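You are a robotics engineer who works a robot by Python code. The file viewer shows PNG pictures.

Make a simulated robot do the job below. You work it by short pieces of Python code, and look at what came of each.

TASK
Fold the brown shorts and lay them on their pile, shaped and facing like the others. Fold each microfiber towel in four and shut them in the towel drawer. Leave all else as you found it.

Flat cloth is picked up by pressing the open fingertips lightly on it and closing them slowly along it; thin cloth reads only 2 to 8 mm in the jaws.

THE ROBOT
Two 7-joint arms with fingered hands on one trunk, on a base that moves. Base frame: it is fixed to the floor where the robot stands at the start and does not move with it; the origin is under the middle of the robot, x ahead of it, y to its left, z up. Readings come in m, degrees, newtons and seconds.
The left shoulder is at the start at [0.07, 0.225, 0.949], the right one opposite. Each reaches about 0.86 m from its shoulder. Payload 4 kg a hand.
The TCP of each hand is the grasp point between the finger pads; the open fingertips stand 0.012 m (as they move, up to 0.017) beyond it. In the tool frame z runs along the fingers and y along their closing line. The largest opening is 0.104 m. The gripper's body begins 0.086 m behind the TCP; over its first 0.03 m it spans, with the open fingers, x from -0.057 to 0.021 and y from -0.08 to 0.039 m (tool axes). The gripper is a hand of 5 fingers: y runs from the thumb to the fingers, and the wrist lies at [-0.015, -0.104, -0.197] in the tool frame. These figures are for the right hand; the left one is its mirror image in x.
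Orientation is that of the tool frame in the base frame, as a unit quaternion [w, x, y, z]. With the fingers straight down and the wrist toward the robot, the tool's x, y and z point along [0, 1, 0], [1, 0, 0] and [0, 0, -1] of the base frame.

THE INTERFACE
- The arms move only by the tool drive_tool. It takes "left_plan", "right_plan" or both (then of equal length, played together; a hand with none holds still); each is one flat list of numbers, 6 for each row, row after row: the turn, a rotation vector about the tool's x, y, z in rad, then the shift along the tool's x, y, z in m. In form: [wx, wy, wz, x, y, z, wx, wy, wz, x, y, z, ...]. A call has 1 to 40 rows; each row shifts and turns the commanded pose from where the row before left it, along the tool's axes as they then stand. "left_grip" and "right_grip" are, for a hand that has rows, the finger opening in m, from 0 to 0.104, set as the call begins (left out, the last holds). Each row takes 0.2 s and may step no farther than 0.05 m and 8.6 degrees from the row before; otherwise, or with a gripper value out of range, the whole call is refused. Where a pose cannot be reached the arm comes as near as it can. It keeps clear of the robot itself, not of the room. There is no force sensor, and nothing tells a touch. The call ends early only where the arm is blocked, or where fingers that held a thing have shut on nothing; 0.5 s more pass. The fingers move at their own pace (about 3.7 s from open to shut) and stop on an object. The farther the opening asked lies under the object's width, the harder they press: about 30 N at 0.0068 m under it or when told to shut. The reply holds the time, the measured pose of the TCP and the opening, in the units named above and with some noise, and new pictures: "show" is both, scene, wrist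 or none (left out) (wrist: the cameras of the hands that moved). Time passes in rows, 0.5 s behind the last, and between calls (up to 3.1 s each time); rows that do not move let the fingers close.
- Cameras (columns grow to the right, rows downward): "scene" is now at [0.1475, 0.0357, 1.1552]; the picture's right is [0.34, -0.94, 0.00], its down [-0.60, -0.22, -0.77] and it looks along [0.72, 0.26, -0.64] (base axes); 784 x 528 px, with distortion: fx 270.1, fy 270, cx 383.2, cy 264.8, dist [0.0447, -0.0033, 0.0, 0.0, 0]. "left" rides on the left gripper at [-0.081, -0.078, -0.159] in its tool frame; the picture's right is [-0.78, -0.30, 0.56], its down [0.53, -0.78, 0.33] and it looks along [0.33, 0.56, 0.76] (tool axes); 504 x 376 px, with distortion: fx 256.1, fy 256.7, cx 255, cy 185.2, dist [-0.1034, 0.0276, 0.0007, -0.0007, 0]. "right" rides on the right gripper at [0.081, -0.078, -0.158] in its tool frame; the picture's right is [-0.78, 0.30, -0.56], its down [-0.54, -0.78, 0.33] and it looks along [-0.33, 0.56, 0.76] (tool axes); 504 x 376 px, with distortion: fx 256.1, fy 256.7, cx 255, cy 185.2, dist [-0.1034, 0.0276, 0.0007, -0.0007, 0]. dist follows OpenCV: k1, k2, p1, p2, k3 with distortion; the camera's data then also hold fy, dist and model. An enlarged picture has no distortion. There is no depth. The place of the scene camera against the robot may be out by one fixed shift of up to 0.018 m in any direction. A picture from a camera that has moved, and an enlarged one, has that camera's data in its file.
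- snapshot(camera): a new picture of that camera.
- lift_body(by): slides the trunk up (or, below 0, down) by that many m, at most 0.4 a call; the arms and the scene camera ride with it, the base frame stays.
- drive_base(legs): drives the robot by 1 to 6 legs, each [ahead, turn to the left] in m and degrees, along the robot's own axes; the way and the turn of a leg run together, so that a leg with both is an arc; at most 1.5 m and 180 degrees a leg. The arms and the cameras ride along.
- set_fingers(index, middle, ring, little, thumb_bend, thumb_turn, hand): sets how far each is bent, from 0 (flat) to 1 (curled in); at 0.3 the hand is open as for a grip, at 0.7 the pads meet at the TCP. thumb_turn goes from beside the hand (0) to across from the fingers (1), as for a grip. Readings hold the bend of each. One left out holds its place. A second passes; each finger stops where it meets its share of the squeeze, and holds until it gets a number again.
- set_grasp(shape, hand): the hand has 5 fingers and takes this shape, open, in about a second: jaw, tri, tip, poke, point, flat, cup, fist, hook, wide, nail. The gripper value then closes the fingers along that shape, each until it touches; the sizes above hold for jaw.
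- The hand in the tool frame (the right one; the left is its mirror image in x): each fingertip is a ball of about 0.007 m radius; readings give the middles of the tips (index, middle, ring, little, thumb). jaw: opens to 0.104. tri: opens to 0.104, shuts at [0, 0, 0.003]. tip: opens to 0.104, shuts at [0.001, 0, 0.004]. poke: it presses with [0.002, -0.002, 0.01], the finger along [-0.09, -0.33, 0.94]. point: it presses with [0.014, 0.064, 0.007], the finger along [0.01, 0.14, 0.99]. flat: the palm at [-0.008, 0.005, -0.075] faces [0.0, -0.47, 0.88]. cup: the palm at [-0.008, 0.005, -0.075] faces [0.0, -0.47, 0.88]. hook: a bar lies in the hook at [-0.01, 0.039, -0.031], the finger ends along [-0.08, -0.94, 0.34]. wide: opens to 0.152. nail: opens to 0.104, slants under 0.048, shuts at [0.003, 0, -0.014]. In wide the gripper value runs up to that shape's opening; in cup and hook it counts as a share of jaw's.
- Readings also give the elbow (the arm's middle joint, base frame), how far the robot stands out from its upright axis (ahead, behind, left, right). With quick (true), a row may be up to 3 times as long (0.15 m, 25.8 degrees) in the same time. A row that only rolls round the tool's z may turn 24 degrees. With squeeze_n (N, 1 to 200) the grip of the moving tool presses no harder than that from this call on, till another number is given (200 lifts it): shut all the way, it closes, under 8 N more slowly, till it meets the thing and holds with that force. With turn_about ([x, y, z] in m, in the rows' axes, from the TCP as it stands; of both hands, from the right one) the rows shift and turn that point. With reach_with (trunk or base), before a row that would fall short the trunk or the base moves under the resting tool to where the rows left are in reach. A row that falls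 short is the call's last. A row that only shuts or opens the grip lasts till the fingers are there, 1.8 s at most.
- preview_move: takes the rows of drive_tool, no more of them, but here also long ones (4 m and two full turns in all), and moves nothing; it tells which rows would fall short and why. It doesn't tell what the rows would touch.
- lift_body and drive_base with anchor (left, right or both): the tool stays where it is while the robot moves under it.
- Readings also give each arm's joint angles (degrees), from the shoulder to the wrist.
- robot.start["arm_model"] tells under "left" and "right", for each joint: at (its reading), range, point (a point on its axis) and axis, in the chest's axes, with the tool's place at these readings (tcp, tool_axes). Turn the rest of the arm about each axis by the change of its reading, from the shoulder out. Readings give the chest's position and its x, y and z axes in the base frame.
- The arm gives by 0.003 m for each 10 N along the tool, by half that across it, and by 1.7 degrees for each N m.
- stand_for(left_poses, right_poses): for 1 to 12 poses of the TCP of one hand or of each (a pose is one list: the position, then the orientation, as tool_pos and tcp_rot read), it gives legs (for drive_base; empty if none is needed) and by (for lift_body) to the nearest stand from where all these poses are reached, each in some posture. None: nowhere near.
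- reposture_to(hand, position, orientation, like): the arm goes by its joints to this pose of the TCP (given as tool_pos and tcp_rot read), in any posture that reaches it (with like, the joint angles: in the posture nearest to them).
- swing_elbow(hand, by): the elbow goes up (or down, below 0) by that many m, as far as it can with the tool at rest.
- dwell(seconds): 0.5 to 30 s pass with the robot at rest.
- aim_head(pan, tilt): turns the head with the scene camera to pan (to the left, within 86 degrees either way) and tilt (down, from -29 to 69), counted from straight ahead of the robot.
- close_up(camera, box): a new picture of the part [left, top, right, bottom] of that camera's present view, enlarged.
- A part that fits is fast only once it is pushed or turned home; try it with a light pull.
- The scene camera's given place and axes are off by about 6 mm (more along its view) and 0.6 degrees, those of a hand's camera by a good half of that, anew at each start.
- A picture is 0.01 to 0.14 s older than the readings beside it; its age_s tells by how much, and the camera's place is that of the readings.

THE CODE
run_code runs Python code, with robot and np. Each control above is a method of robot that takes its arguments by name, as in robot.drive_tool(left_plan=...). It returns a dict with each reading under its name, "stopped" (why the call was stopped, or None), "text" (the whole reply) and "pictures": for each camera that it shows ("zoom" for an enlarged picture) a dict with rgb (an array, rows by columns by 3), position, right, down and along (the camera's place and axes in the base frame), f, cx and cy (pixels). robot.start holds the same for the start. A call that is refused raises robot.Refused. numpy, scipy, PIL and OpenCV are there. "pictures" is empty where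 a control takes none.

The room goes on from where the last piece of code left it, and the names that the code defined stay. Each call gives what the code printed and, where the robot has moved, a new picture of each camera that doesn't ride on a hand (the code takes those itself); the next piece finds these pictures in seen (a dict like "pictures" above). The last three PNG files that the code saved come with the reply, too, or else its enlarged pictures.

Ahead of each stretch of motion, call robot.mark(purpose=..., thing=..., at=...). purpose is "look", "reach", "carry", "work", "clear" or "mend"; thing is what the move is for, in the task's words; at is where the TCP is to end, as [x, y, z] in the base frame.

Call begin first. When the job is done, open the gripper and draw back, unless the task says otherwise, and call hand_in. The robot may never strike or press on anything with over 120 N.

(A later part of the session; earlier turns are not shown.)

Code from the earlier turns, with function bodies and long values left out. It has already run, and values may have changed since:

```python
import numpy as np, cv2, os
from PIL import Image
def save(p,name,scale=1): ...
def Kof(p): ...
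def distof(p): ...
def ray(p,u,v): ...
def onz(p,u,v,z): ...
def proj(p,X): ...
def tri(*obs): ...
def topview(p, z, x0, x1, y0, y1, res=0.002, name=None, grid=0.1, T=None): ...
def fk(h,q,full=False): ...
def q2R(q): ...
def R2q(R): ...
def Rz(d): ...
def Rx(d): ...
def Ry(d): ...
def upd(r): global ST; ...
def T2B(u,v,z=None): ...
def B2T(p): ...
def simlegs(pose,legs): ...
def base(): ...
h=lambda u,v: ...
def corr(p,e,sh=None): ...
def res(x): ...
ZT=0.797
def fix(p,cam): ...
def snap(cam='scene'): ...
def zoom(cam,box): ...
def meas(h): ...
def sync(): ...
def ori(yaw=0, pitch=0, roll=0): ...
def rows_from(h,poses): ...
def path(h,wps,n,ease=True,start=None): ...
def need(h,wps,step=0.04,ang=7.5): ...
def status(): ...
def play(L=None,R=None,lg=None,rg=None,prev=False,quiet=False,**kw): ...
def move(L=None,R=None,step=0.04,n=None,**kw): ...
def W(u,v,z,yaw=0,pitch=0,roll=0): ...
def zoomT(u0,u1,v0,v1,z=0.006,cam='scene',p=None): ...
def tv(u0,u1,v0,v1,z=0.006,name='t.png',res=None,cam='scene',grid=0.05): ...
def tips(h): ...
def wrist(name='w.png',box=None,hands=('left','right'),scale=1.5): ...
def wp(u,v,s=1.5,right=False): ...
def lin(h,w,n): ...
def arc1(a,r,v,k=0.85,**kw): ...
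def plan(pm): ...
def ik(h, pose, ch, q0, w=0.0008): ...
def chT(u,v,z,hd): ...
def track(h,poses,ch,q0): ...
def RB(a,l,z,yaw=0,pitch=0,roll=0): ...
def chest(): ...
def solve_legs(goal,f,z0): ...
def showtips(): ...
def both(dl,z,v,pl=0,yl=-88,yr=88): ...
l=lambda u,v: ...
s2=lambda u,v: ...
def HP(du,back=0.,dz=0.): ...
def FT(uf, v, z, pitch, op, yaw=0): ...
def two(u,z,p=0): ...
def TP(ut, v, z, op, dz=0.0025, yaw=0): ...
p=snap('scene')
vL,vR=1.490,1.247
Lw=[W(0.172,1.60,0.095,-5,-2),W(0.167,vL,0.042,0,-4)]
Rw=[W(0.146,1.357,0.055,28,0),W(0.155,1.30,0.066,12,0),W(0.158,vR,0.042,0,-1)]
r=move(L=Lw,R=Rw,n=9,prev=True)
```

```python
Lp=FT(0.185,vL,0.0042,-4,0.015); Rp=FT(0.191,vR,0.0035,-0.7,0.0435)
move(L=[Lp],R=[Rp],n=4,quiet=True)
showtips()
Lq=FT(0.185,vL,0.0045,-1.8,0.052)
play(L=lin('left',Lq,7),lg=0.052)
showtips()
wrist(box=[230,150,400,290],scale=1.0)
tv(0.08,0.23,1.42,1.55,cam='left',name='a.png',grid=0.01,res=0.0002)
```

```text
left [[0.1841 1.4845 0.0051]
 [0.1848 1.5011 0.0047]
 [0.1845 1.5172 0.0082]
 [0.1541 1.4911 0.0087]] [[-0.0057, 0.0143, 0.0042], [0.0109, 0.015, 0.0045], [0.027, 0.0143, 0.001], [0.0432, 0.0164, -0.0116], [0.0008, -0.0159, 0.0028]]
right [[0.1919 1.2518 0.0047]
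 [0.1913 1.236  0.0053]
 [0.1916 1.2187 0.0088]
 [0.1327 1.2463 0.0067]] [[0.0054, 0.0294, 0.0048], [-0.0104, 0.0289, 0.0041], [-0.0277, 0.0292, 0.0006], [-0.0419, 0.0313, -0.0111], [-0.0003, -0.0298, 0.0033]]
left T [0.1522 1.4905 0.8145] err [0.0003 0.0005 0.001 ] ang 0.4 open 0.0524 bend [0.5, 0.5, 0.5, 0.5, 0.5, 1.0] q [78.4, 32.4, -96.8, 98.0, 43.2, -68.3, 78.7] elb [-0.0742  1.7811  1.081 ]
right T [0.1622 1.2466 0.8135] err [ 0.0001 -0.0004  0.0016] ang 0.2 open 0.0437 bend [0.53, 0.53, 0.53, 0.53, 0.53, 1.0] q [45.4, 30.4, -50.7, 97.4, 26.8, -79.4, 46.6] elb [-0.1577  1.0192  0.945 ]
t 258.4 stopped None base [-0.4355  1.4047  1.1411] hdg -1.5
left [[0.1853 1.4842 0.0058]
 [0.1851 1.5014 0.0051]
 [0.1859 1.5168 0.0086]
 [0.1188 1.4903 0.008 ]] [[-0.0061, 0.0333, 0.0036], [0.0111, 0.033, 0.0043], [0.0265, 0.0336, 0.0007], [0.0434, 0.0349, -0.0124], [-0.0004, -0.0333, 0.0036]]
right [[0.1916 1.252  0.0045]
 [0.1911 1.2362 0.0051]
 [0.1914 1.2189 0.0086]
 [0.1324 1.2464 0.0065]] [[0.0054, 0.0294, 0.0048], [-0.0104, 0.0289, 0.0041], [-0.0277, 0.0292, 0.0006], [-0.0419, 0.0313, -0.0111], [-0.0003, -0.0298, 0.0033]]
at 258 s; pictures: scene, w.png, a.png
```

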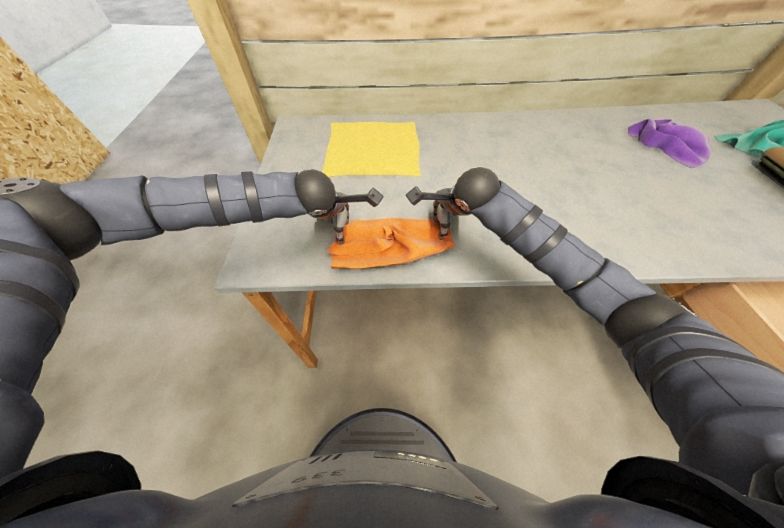

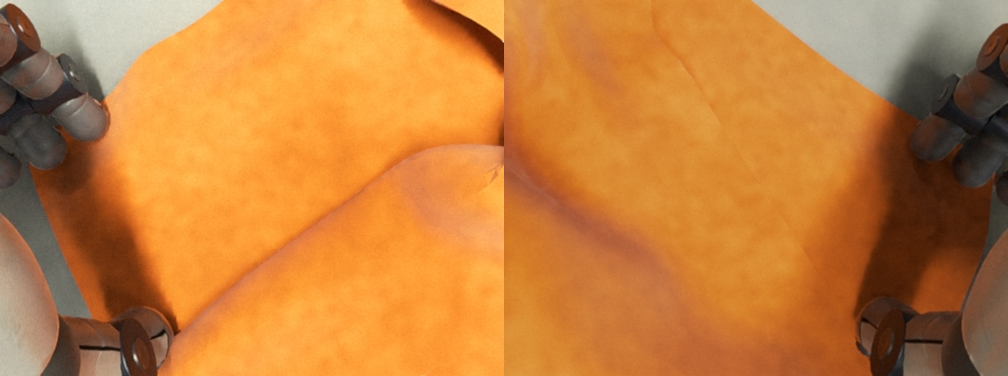

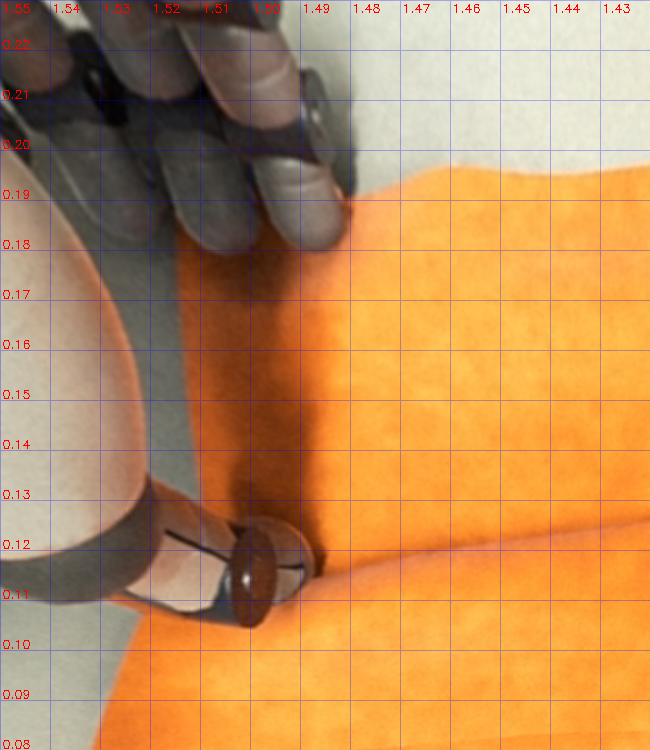

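```python
L0=W(0.1522,vL,0.0135,0,-0.3);R0=W(0.1622,vR,0.0135,0,-0.3)
play(L=[L0],R=[R0],quiet=True)
L1=W(0.139,vL,0.0135,0,-0.3);R1=W(0.150,vR,0.0135,0,-0.3)
play(L=lin('left',L1,8)+[L1],R=lin('right',R1,7)+[R1]*2,lg=0.004,rg=0.004)
showtips()
wrist(box=[230,150,400,290],scale=1.0)
tv(0.0,0.30,1.19,1.56);
```

```text
left T [0.1389 1.4897 0.8125] err [-0.0001 -0.0003  0.002 ] ang 0.4 open 0.0071 bend [0.71, 0.7, 0.71, 0.71, 0.67, 1.0] q [77.4, 33.4, -97.1, 101.7, 39.7, -69.6, 81.8] elb [-0.0784  1.7868  1.076 ]
right T [0.1501 1.2471 0.8127] err [0.0001 0.0001 0.0022] ang 0.1 open 0.0034 bend [0.7, 0.7, 0.71, 0.71, 0.68, 1.0] q [44.0, 31.4, -50.6, 100.3, 26.2, -80.1, 47.7] elb [-0.1643  1.0151  0.942 ]
t 261.4 stopped None base [-0.436   1.4049  1.1411] hdg -1.5
left [[0.1448 1.484  0.006 ]
 [0.1478 1.5014 0.0049]
 [0.1438 1.5167 0.0068]
 [0.131  1.4897 0.0063]] [[-0.0057, 0.006, 0.0025], [0.0117, 0.0089, 0.0035], [0.027, 0.0048, 0.0016], [0.0437, 0.0059, -0.0126], [-0.0001, -0.0078, 0.0023]]
right [[0.1561 1.2524 0.0051]
 [0.1585 1.2353 0.0059]
 [0.1529 1.2183 0.0091]
 [0.142  1.2474 0.0071]] [[0.0054, 0.0061, 0.0036], [-0.0117, 0.0085, 0.0027], [-0.0287, 0.0029, -0.0005], [-0.0434, 0.0056, -0.0121], [0.0003, -0.0081, 0.0016]]
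at 262 s; pictures: scene, w.png, t.png
```

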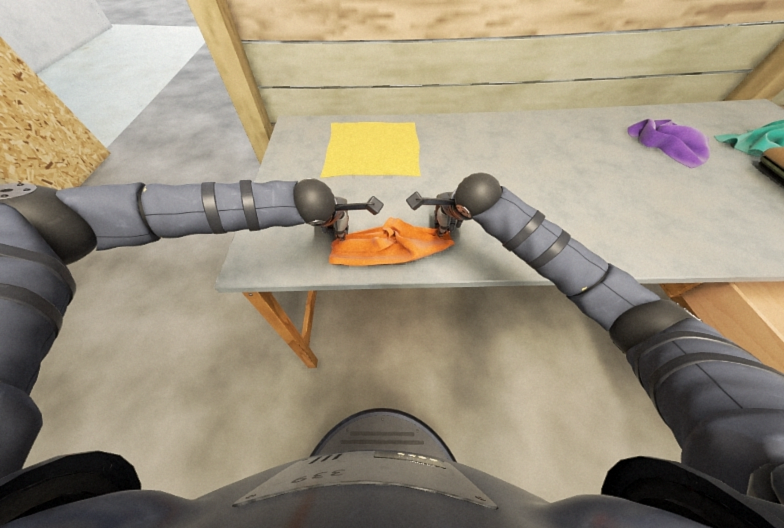

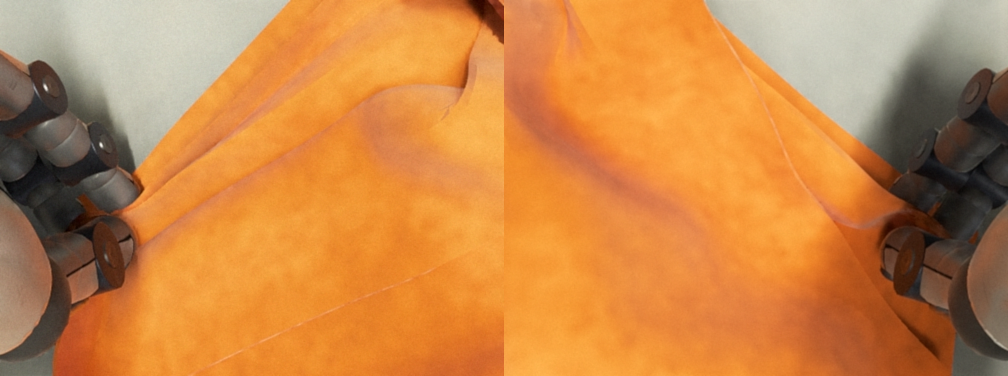

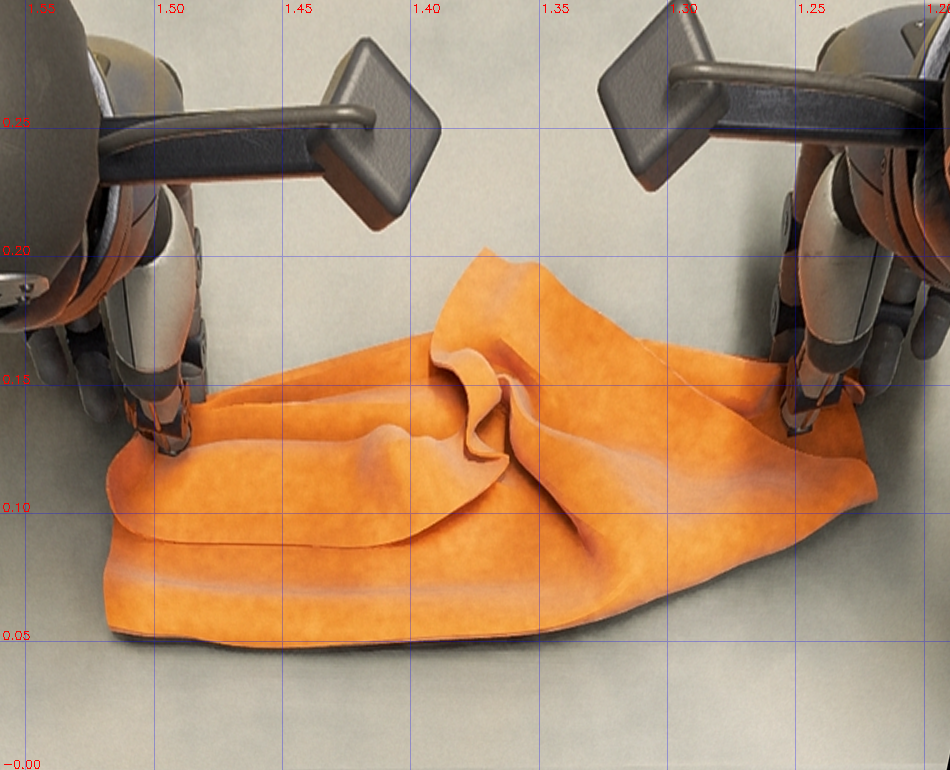

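```python
vL,vR=1.488,1.249
a,b=two(0.14,0.085,-2)
move(L=[a],R=[b],n=6)
wrist(box=[200,130,420,320],scale=1.0)
tv(0.0,0.36,1.19,1.56);
```

```text
left T [0.1397 1.4882 0.883 ] err [-0.0003  0.0002  0.001 ] ang 0.2 open 0.0 bend [0.7, 0.7, 0.72, 0.72, 0.7, 1.0] q [84.6, 34.2, -93.5, 104.2, 49.8, -75.1, 77.6] elb [-0.0739  1.7901  1.114 ]
right T [0.1403 1.2485 0.883 ] err [ 0.0003 -0.0005  0.001 ] ang 0.3 open 0.0009 bend [0.7, 0.7, 0.71, 0.71, 0.7, 1.0] q [50.9, 31.7, -48.4, 105.1, 33.1, -90.9, 47.8] elb [-0.1426  1.012   0.97  ]
t 263.9 stopped None base [-0.4356  1.4046  1.1416] hdg -1.5
at 265 s; pictures: scene, w.png, t.png
```

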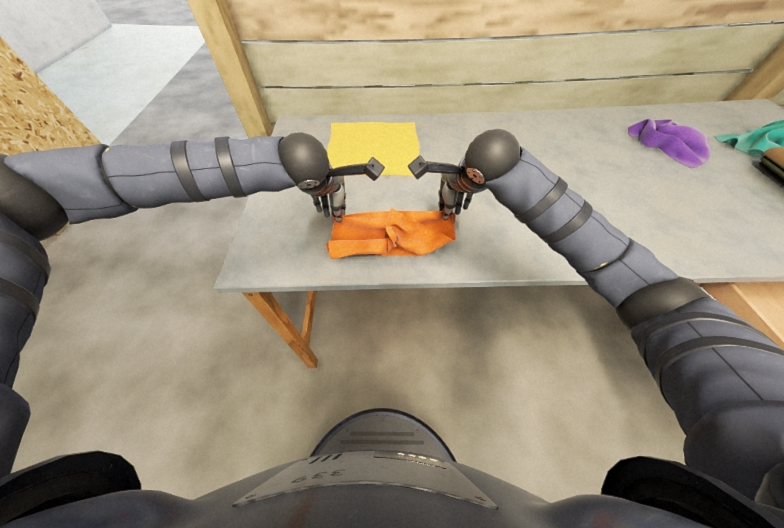

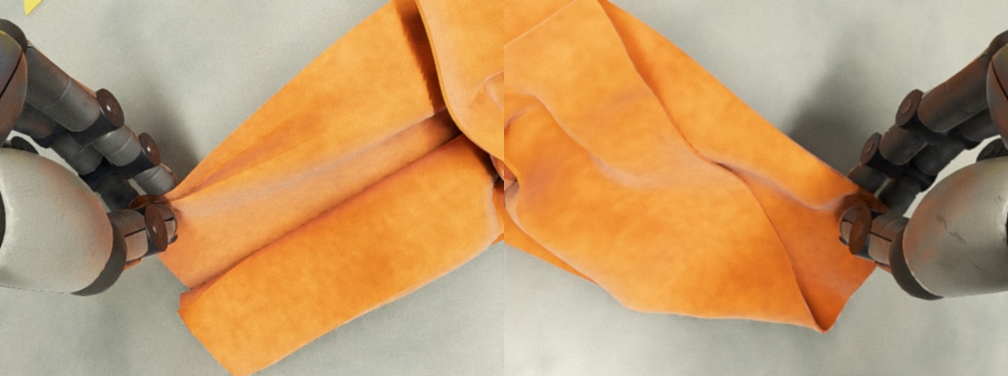

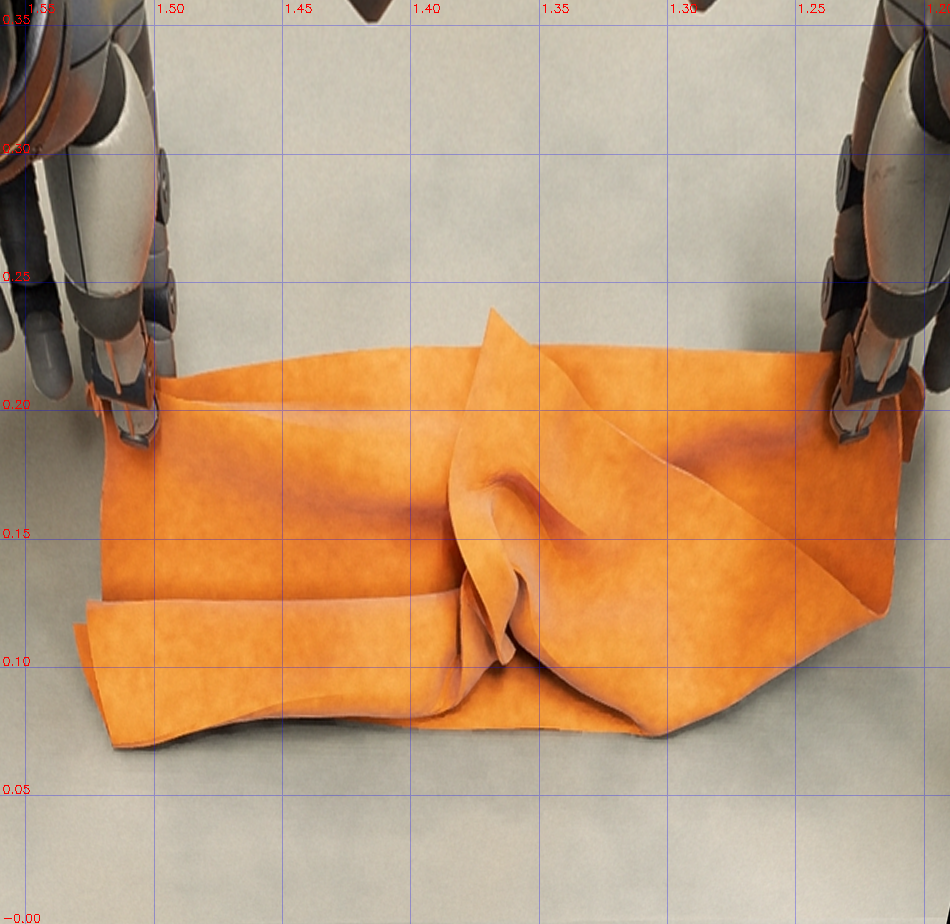

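```python
for u,z,p in ((0.10,0.33,-5),(0.10,0.33,10),(0.14,0.33,15),(0.06,0.33,0)):
    a,b=two(u,z,p);print(u,z,p)
    r=robot.preview_move(left_plan=rows_from('left',path('left',[a],12)),right_plan=rows_from('right',path('right',[b],12)))
    print(r['text'].split('\n')[0][:400])
print([ (j['range']) for j in robot.start['arm_model']['right']['joints']] if 'joints' in robot.start['arm_model']['right'] else robot.start['arm_model']['right'])
```

```text
0.1 0.33 -5
every row is in reach
0.1 0.33 10
every row is in reach
0.14 0.33 15
every row is in reach
0.06 0.33 0
every row is in reach
{'at': [90.73, 10.46, -74.27, 91.8, -125.69, 97.63, -106.29], 'range': [[-66.0, 170.0], [-23.0, 147.0], [-147.0, 147.0], [2.0, 144.0], [-164.0, 164.0], [-115.0, 115.0], [-172.0, 172.0]], 'point': [[0.0699, -0.1552, 0.0], [0.0699, -0.2252, 0.0], [0.1672, -0.2432, 0.0013], [0.3978, -0.2662, 0.0097], [0.4314, -0.1748, 0.0372], [0.461, 0.0258, 0.0947], [0.4941, 0.0259, 0.0508]], 'axis': [[0.0, -1.0, -0.0002], [0.0129, 0.0002, -0.9999], [0.9833, -0.1816, 0.0126], [-0.0616, -0.2669, 0.9618], [0.1403, 0.9517, 0.2731], [-0.7666, 0.2789, -0.5783], [0.6024, 0.0007, -0.7982]], 'slides': [False, False, False, False, False, False, False], 'tcp': [0.5656, 0.0409, -0.1024], 'tool_axes': [[-0.0018, 1.0, -0.0004], [1.0, 0.0018, 0.0008], [0.0008, -0.0004, -1.0]]}
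at 265 s; pictures: scene
```

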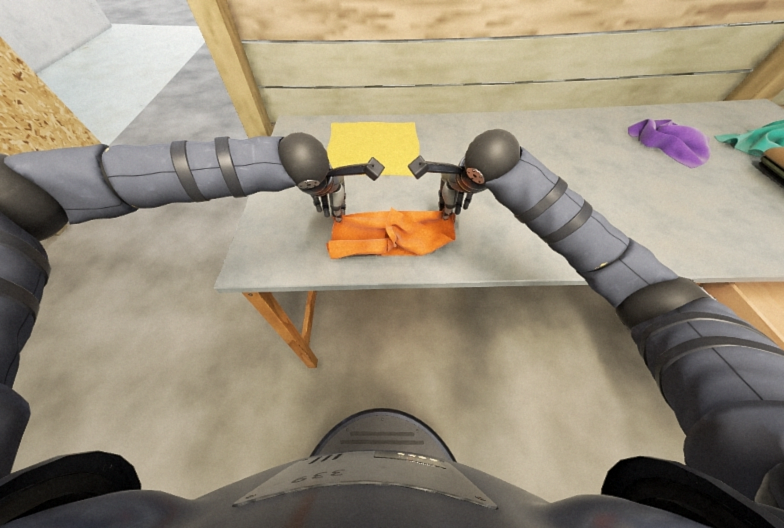

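```python
a,b=two(0.11,0.32,0)
robot.mark(purpose='mend',thing='orange microfiber towel',at=[float(x) for x in b[0]])
move(L=[a],R=[b],n=14)
wrist(scale=1.5)
Z=zoom('scene',[290,80,500,300]);Image.fromarray(Z['rgb']).save('z.png')
```

```text
left T [0.1099 1.4884 1.1182] err [-0.0001  0.0004  0.0012] ang 0.4 open 0.0 bend [0.7, 0.7, 0.72, 0.72, 0.7, 1.0] q [106.6, 33.7, -79.3, 104.4, 73.5, -93.8, 69.7] elb [-0.0842  1.7886  1.228 ]
right T [0.1099 1.249  1.1184] err [-0.0001 -0.      0.0014] ang 0.3 open 0.0009 bend [0.7, 0.7, 0.71, 0.71, 0.7, 1.0] q [91.5, 36.8, -59.7, 105.7, 65.2, -102.8, 57.3] elb [-0.1016  0.9879  1.16  ]
t 267.9 stopped None base [-0.4356  1.4047  1.1429] hdg -1.5
at 269 s; pictures: scene, w.png, z.png
```

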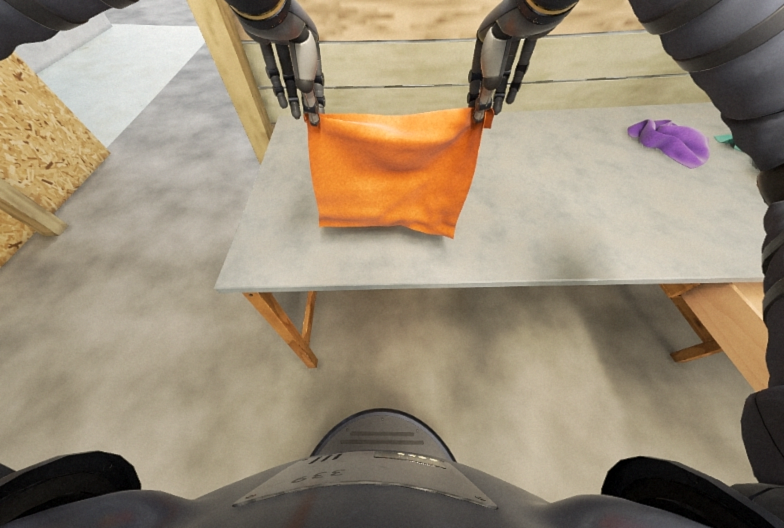

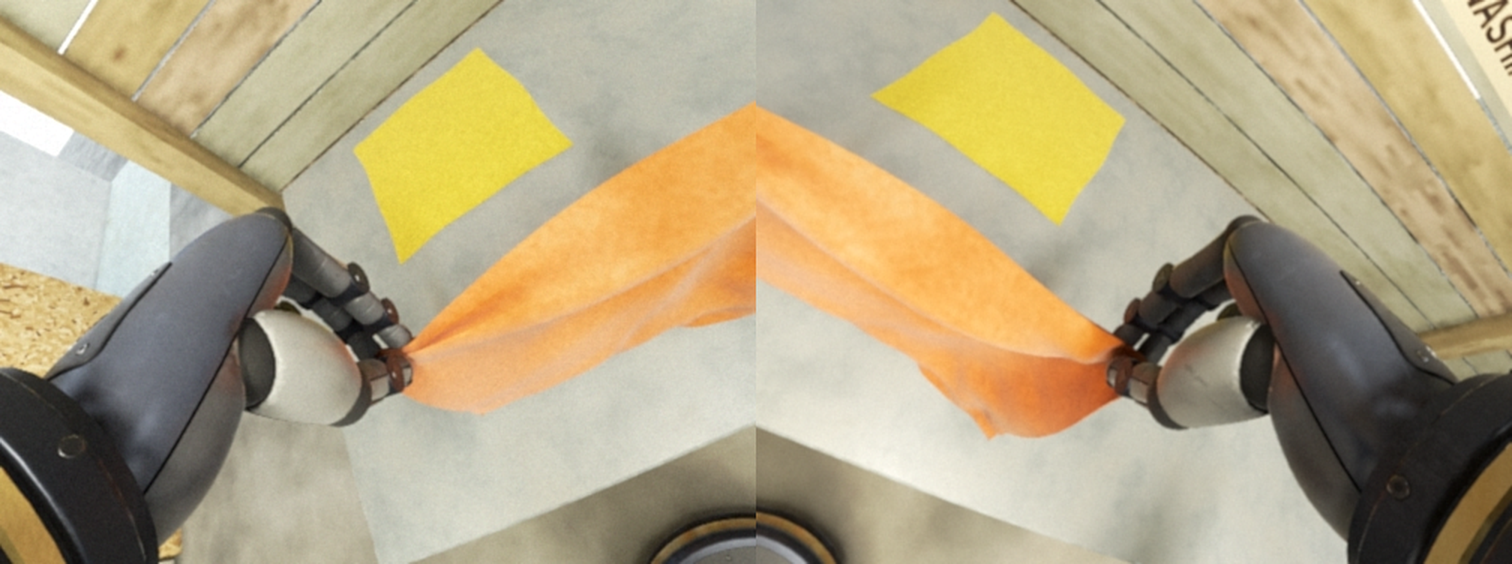

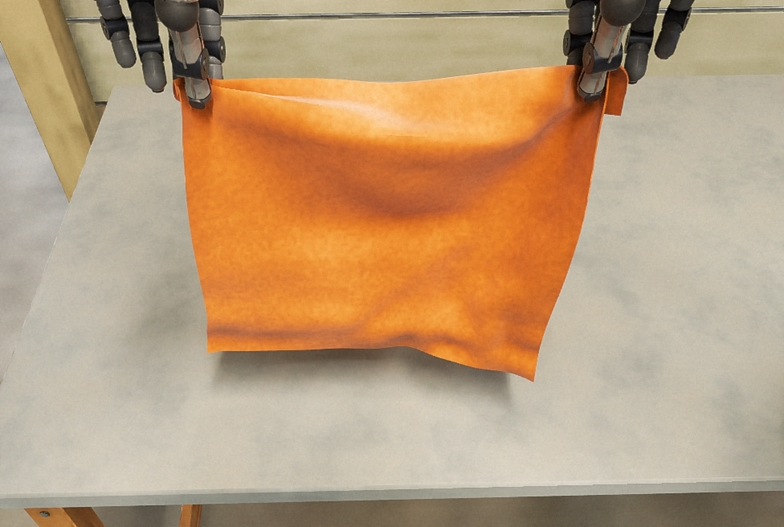

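```python
ZL=zoom('left',[250,170,504,310]);ZR=zoom('right',[0,170,254,310])
Image.fromarray(ZL['rgb']).save('a.png');Image.fromarray(ZR['rgb']).save('b.png')
ZS=zoom('scene',[305,195,475,255]);Image.fromarray(ZS['rgb']).save('z.png')
print(ZL['rgb'].shape,ZS['rgb'].shape)
```

```text
(376, 504, 3) (527, 784, 3)
at 270 s; pictures: a.png, b.png, z.png
```

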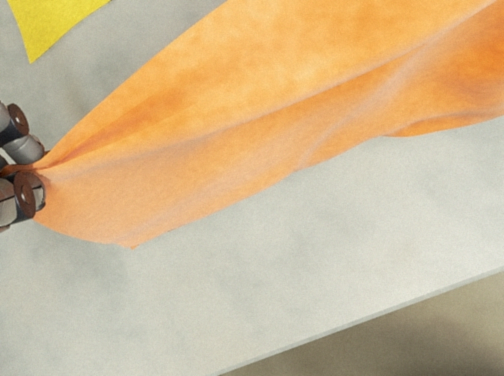

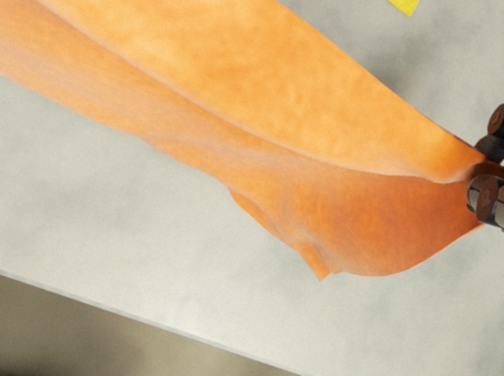

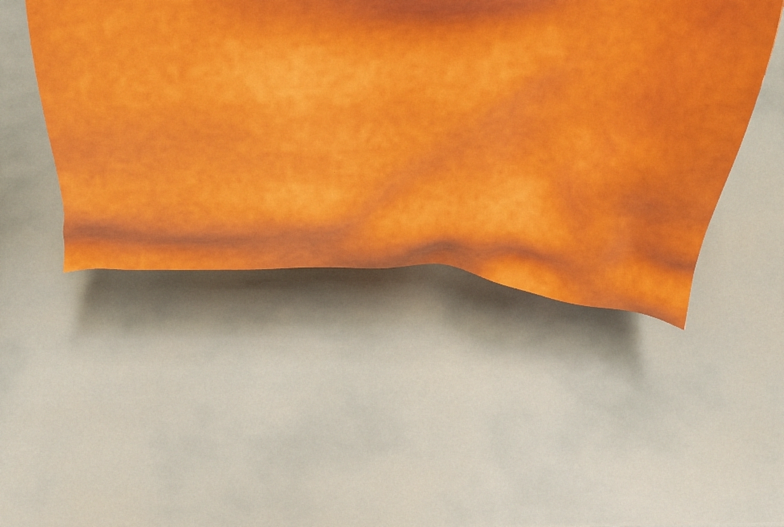

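```python
for o in (((ZS,64,272),(ZL,132,249)),((ZS,685,329),(ZR,322,280))):
    X,e=tri(*o);print(B2T(X)-[0,0,ZT],e)
# top edge: intersect silhouettes of left cam and scene cam
Zt=zoom('scene',[290,90,500,150]);Image.fromarray(Zt['rgb']).save('z.png')
pl=snap('left');pr=snap('right')
def omask(p):
    hsv=cv2.cvtColor(p['rgb'],cv2.COLOR_RGB2HSV);return (hsv[...,0]>5)&(hsv[...,0]<20)&(hsv[...,1]>95)&(hsv[...,2]>90)
ms=[(Z,omask(Z)),(pl,omask(pl)),(pr,omask(pr))]
import matplotlib;matplotlib.use('Agg');import matplotlib.pyplot as plt
fig,ax=plt.subplots(1,4,figsize=(14,7))
for a_,v in zip(ax,(1.45,1.40,1.34,1.29)):
    U,Zz=np.meshgrid(np.arange(0.04,0.2,0.001),np.arange(0.0,0.36,0.001))
    P=np.array([T2B(u,v,ZT+z) for u,z in zip(U.ravel(),Zz.ravel())]);ok=np.ones(len(P),bool)
    for p,m in ms:
        uv=np.round(proj(p,P)).astype(int);ins=(uv[:,0]>=0)&(uv[:,0]<m.shape[1])&(uv[:,1]>=0)&(uv[:,1]<m.shape[0])
        o=np.ones(len(P),bool);o[ins]=m[uv[ins,1],uv[ins,0]];ok&=o
    a_.imshow(ok.reshape(U.shape),origin='lower',extent=[0.04,0.2,0,0.36]);a_.set_title(v);a_.grid()
plt.savefig('h.png')
```

```text
[0.1037 1.5328 0.0786] [0.0003086813309597489, 0.00030868133095952703]
[0.0699 1.2383 0.0701] [0.001680618037950507, 0.0016806180379507608]
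Traceback (most recent call last):
  File "code103", line 9, in <module>
    import matplotlib;matplotlib.use('Agg');import matplotlib.pyplot as plt
    ^^^^^^^^^^^^^^^^^
ModuleNotFoundError: No module named 'matplotlib'
at 270 s; pictures: z.png
```

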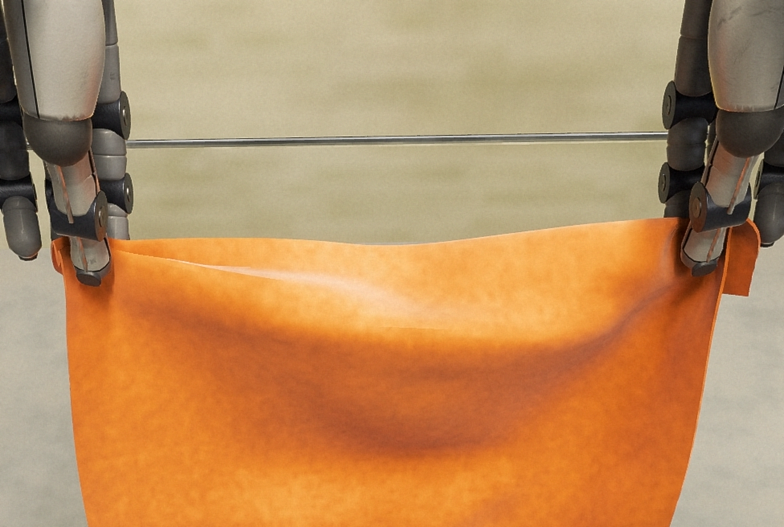

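```python
def sections(ms,vs,u0,u1,z0,z1,name='h.png',sc=2):
    out=[]
    for v in vs:
        U,Zz=np.meshgrid(np.arange(u0,u1,0.001),np.arange(z1,z0,-0.001))
        o0=T2B(0,v,ZT);eu=T2B(1,v,ZT)-o0
        P=o0+U.ravel()[:,None]*eu+Zz.ravel()[:,None]*np.array([0,0,1.]);ok=np.ones(len(P),bool)
        for p,m in ms:
            uv=np.round(proj(p,P)).astype(int);ins=(uv[:,0]>=0)&(uv[:,0]<m.shape[1])&(uv[:,1]>=0)&(uv[:,1]<m.shape[0])
            o=np.ones(len(P),bool);o[ins]=m[uv[ins,1],uv[ins,0]];ok&=o
        im=np.repeat((255-ok.reshape(U.shape)*150).astype(np.uint8)[...,None],3,2);im=cv2.resize(im,None,fx=sc,fy=sc,interpolation=0)
        for u in np.arange(np.ceil(u0/0.02)*0.02,u1,0.02):
            x=int((u-u0)*1000*sc);cv2.line(im,(x,0),(x,im.shape[0]),(150,150,255),1);cv2.putText(im,'%d'%round(u*100),(x+1,12),0,0.4,(255,0,0))
        for z in np.arange(np.ceil(z0/0.02)*0.02,z1,0.02):
            y=int((z1-z)*1000*sc);cv2.line(im,(0,y),(im.shape[1],y),(150,150,255),1);cv2.putText(im,'%d'%round(z*100),(1,y-2),0,0.4,(255,0,0))
        im[:,-2:]=0;out.append(im)
    Image.fromarray(np.hstack(out)).save(name)
sections(ms,(1.45,1.40,1.34,1.29),0.04,0.2,0.02,0.36)
```

```text
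at 270 s; pictures: h.png
```

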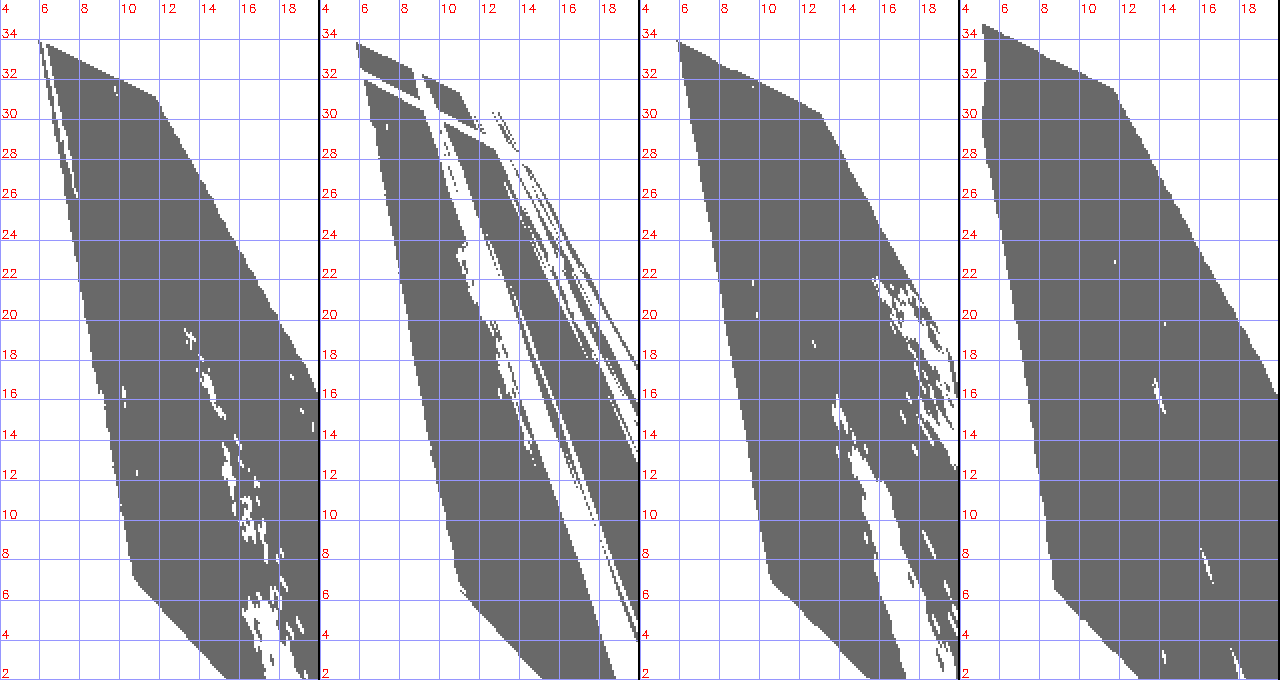

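```python
def poses(pts,n,ease=True):
    Lw=[two(*p)[0] for p in pts];Rw=[two(*p)[1] for p in pts];return Lw,Rw
A=poses([(0.06,0.30,-3),(0.025,0.268,-6)],5)
Bp=poses([(0.062,0.238,-6),(0.18,0.132,-4),(0.29,0.04,0)],16)
La=path('left',A[0],6);Ra=path('right',A[1],6)
Lb=path('left',Bp[0],18,start=La[-1]);Rb=path('right',Bp[1],18,start=Ra[-1])
r=play(L=La+Lb+[two(0.305,0.018,0)[0]],R=Ra+Rb+[two(0.305,0.018,0)[1]],prev=True)
if 'every row is in reach' in r['text']:
    robot.mark(purpose='mend',thing='orange microfiber towel',at=[float(x) for x in Rb[-1][0]])
    play(L=La+Lb,R=Ra+Rb)
    wrist(scale=1.5);tv(0.0,0.42,1.17,1.59)
```

```text
every row is in reach
left fingertips at the last pose, as now bent (base frame): [[0.756, 1.466, 0.811], [0.754, 1.483, 0.811], [0.745, 1.499, 0.815], [0.745, 1.514, 0.827], [0.739, 1.469, 0.811]]
right fingertips at the last pose, as now bent (base frame): [[0.791, 1.241, 0.812], [0.792, 1.224, 0.812], [0.789, 1.206, 0.816], [0.794, 1.192, 0.828], [0.775, 1.234, 0.813]]
left T [0.2904 1.4881 0.8367] err [ 0.0004  0.0001 -0.0003] ang 0.3 open 0.0 bend [0.7, 0.7, 0.72, 0.72, 0.7, 1.0] q [80.7, 18.3, -93.2, 61.4, 54.6, -56.5, 56.6] elb [-0.0437  1.705   1.088 ]
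right T [0.2911 1.249  0.838 ] err [ 0.0011 -0.      0.001 ] ang 0.1 open 0.0009 bend [0.7, 0.7, 0.71, 0.71, 0.7, 1.0] q [72.6, 22.2, -76.6, 61.7, 48.1, -59.5, 43.7] elb [-0.0733  1.0647  1.052 ]
t 274.8 stopped None base [-0.4353  1.4048  1.1408] hdg -1.5
at 275 s; pictures: scene, w.png, t.png
```

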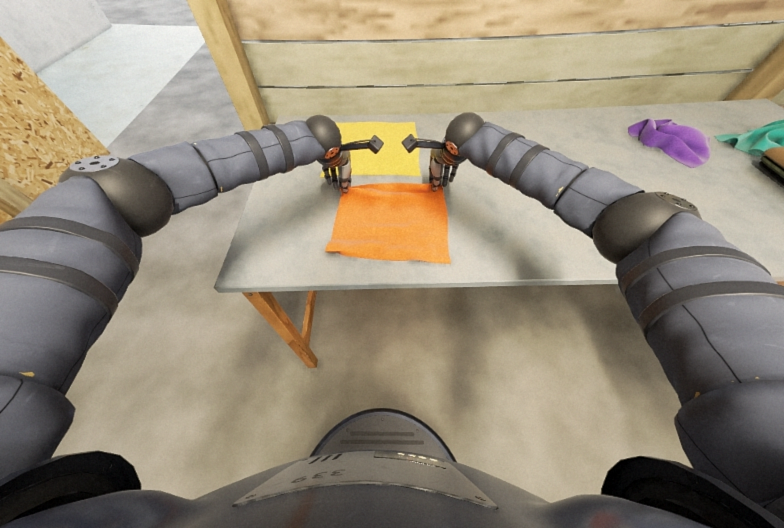

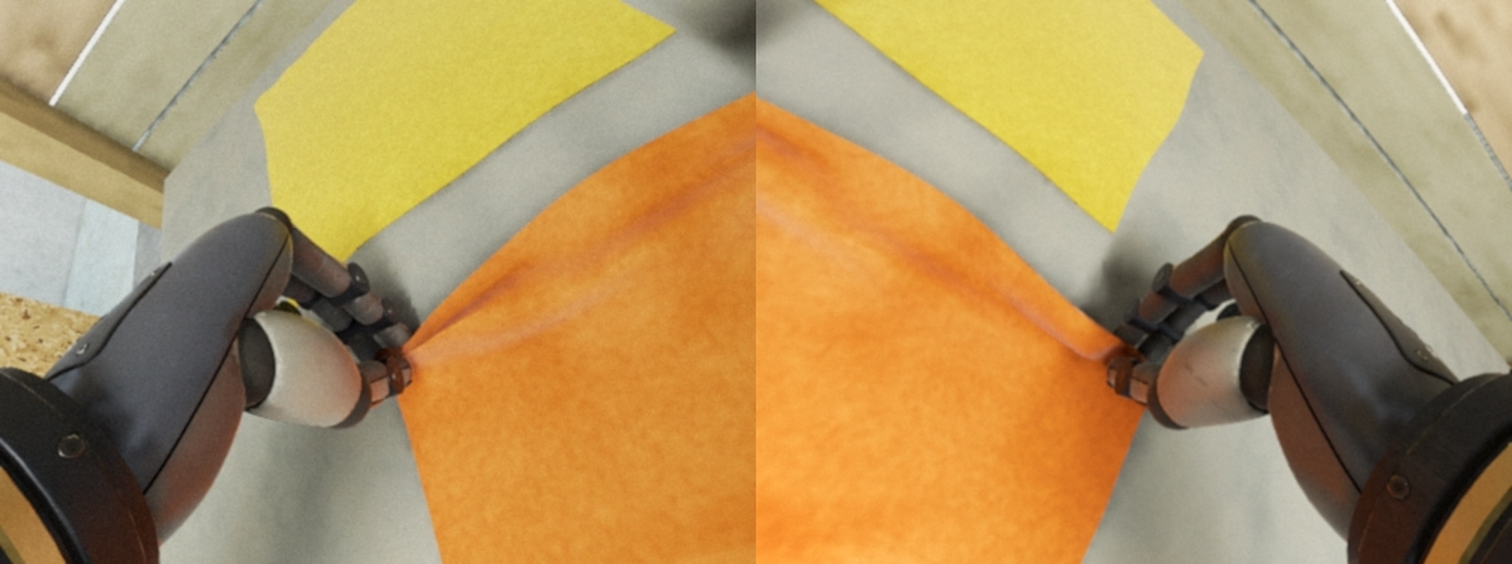

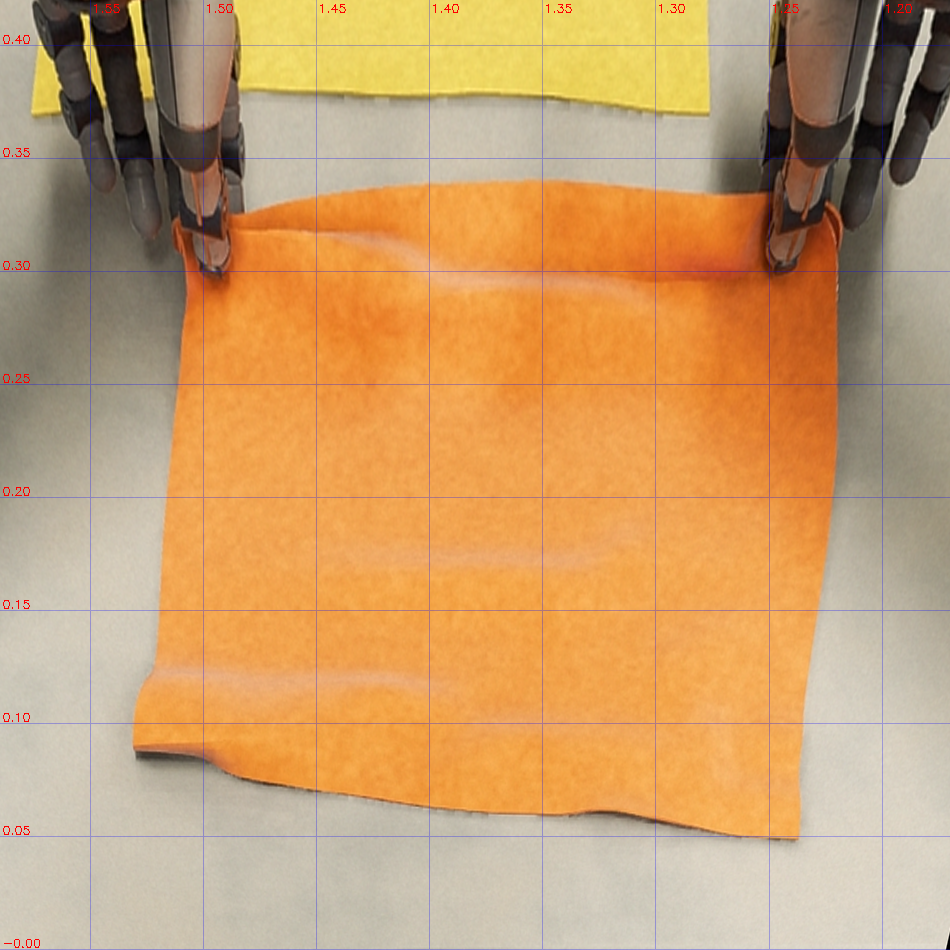

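```python
a,b=two(0.297,0.0158,-1)
a2,b2=two(0.317,0.0160,-1)
r=play(L=lin('left',a,3)+[a2],R=lin('right',b,3)+[b2],prev=True)
if 'every row is in reach' in r['text']:
    move(L=[a],R=[b],n=3,quiet=True)
    play(L=lin('left',a2,7),R=lin('right',b2,7),lg=0.045,rg=0.045)
    wrist(box=[200,100,420,300],scale=1.0);tv(0.0,0.42,1.17,1.59)
```

```text
every row is in reach
left fingertips at the last pose, as now bent (base frame): [[0.767, 1.467, 0.809], [0.765, 1.484, 0.809], [0.757, 1.5, 0.813], [0.757, 1.516, 0.825], [0.751, 1.471, 0.811]]
right fingertips at the last pose, as now bent (base frame): [[0.802, 1.243, 0.81], [0.804, 1.226, 0.81], [0.8, 1.208, 0.814], [0.806, 1.194, 0.826], [0.786, 1.235, 0.811]]
left T [0.3173 1.488  0.8134] err [ 0.0003 -0.      0.0004] ang 0.3 open 0.045 bend [0.53, 0.53, 0.53, 0.53, 0.53, 1.0] q [78.0, 12.0, -91.5, 46.8, 57.4, -51.9, 48.3] elb [-0.0397  1.67    1.073 ]
right T [0.318  1.2486 0.814 ] err [ 0.001  -0.0004  0.001 ] ang 0.2 open 0.045 bend [0.52, 0.53, 0.53, 0.53, 0.52, 1.0] q [72.1, 15.3, -75.5, 46.7, 50.4, -54.1, 36.1] elb [-0.0628  1.1025  1.046 ]
t 277.8 stopped None base [-0.4356  1.4048  1.1408] hdg -1.5
at 278 s; pictures: scene, w.png, t.png
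```

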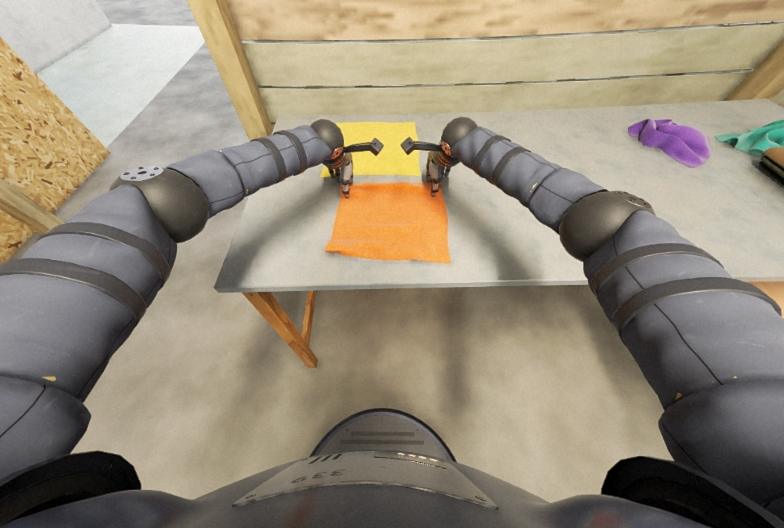

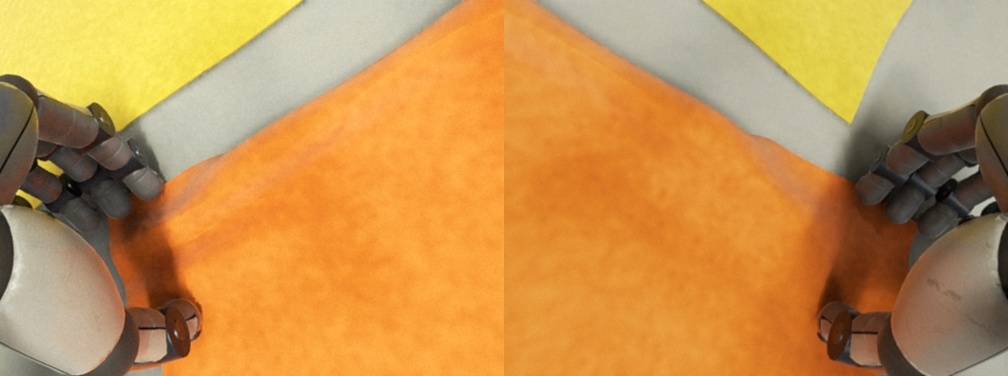

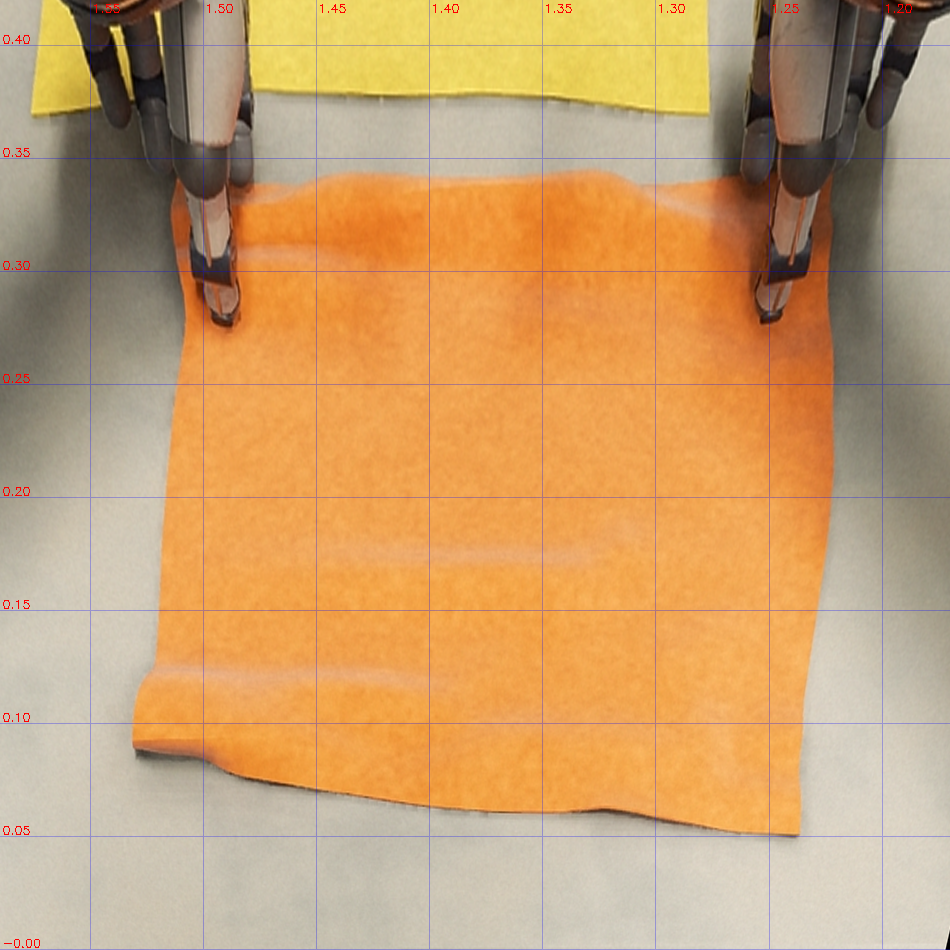

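```python
vL,vR=1.492,1.247
A=poses([(0.312,0.042,0),(0.25,0.058,0),(0.198,0.04,-0.3)],8)
robot.mark(purpose='reach',thing='orange microfiber towel',at=[float(x) for x in two(0.198,0.0135)[1][0]])
move(L=A[0],R=A[1],n=8,lg=0.052,rg=0.052)
showtips()
tv(0.02,0.38,1.40,1.58,cam='left',name='a.png',grid=0.02,res=0.0004)
tv(0.02,0.38,1.17,1.35,cam='right',name='b.png',grid=0.02,res=0.0004)
Image.fromarray(np.hstack([np.array(Image.open(n)) for n in('a.png','b.png')])).save('w.png')
tv(0.0,0.42,1.17,1.59)
Z=zoom('scene',[315,225,385,272]);Image.fromarray(Z['rgb']).save('z.png')
```

```text
left T [0.1989 1.4915 0.8373] err [ 0.0009 -0.0005  0.0003] ang 0.1 open 0.0518 bend [0.5, 0.5, 0.5, 0.5, 0.5, 1.0] q [80.0, 29.7, -94.4, 89.4, 45.7, -66.0, 72.7] elb [-0.065   1.7676  1.088 ]
right T [0.1989 1.2466 0.8382] err [ 0.0009 -0.0004  0.0012] ang 0.2 open 0.0505 bend [0.5, 0.5, 0.5, 0.5, 0.52, 1.0] q [69.1, 35.0, -78.4, 90.2, 42.1, -67.9, 58.5] elb [-0.1101  0.9992  1.045 ]
t 279.8 stopped None base [-0.4354  1.4047  1.1416] hdg -1.5
left [[0.2315 1.4853 0.0296]
 [0.2324 1.5034 0.0295]
 [0.2331 1.5182 0.0326]
 [0.1653 1.4918 0.0305]] [[-0.0062, 0.0326, 0.0036], [0.0119, 0.0335, 0.0037], [0.0267, 0.0342, 0.0006], [0.0432, 0.0358, -0.0126], [0.0003, -0.0336, 0.0029]]
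right [[0.2322 1.2526 0.0296]
 [0.2318 1.2352 0.0303]
 [0.2332 1.2199 0.0342]
 [0.1656 1.2463 0.0315]] [[0.006, 0.0333, 0.0045], [-0.0114, 0.0329, 0.0039], [-0.0267, 0.0343, 0.0], [-0.0419, 0.0355, -0.0121], [-0.0003, -0.0333, 0.0028]]
at 280 s; pictures: scene, w.png, t.png, z.png
```

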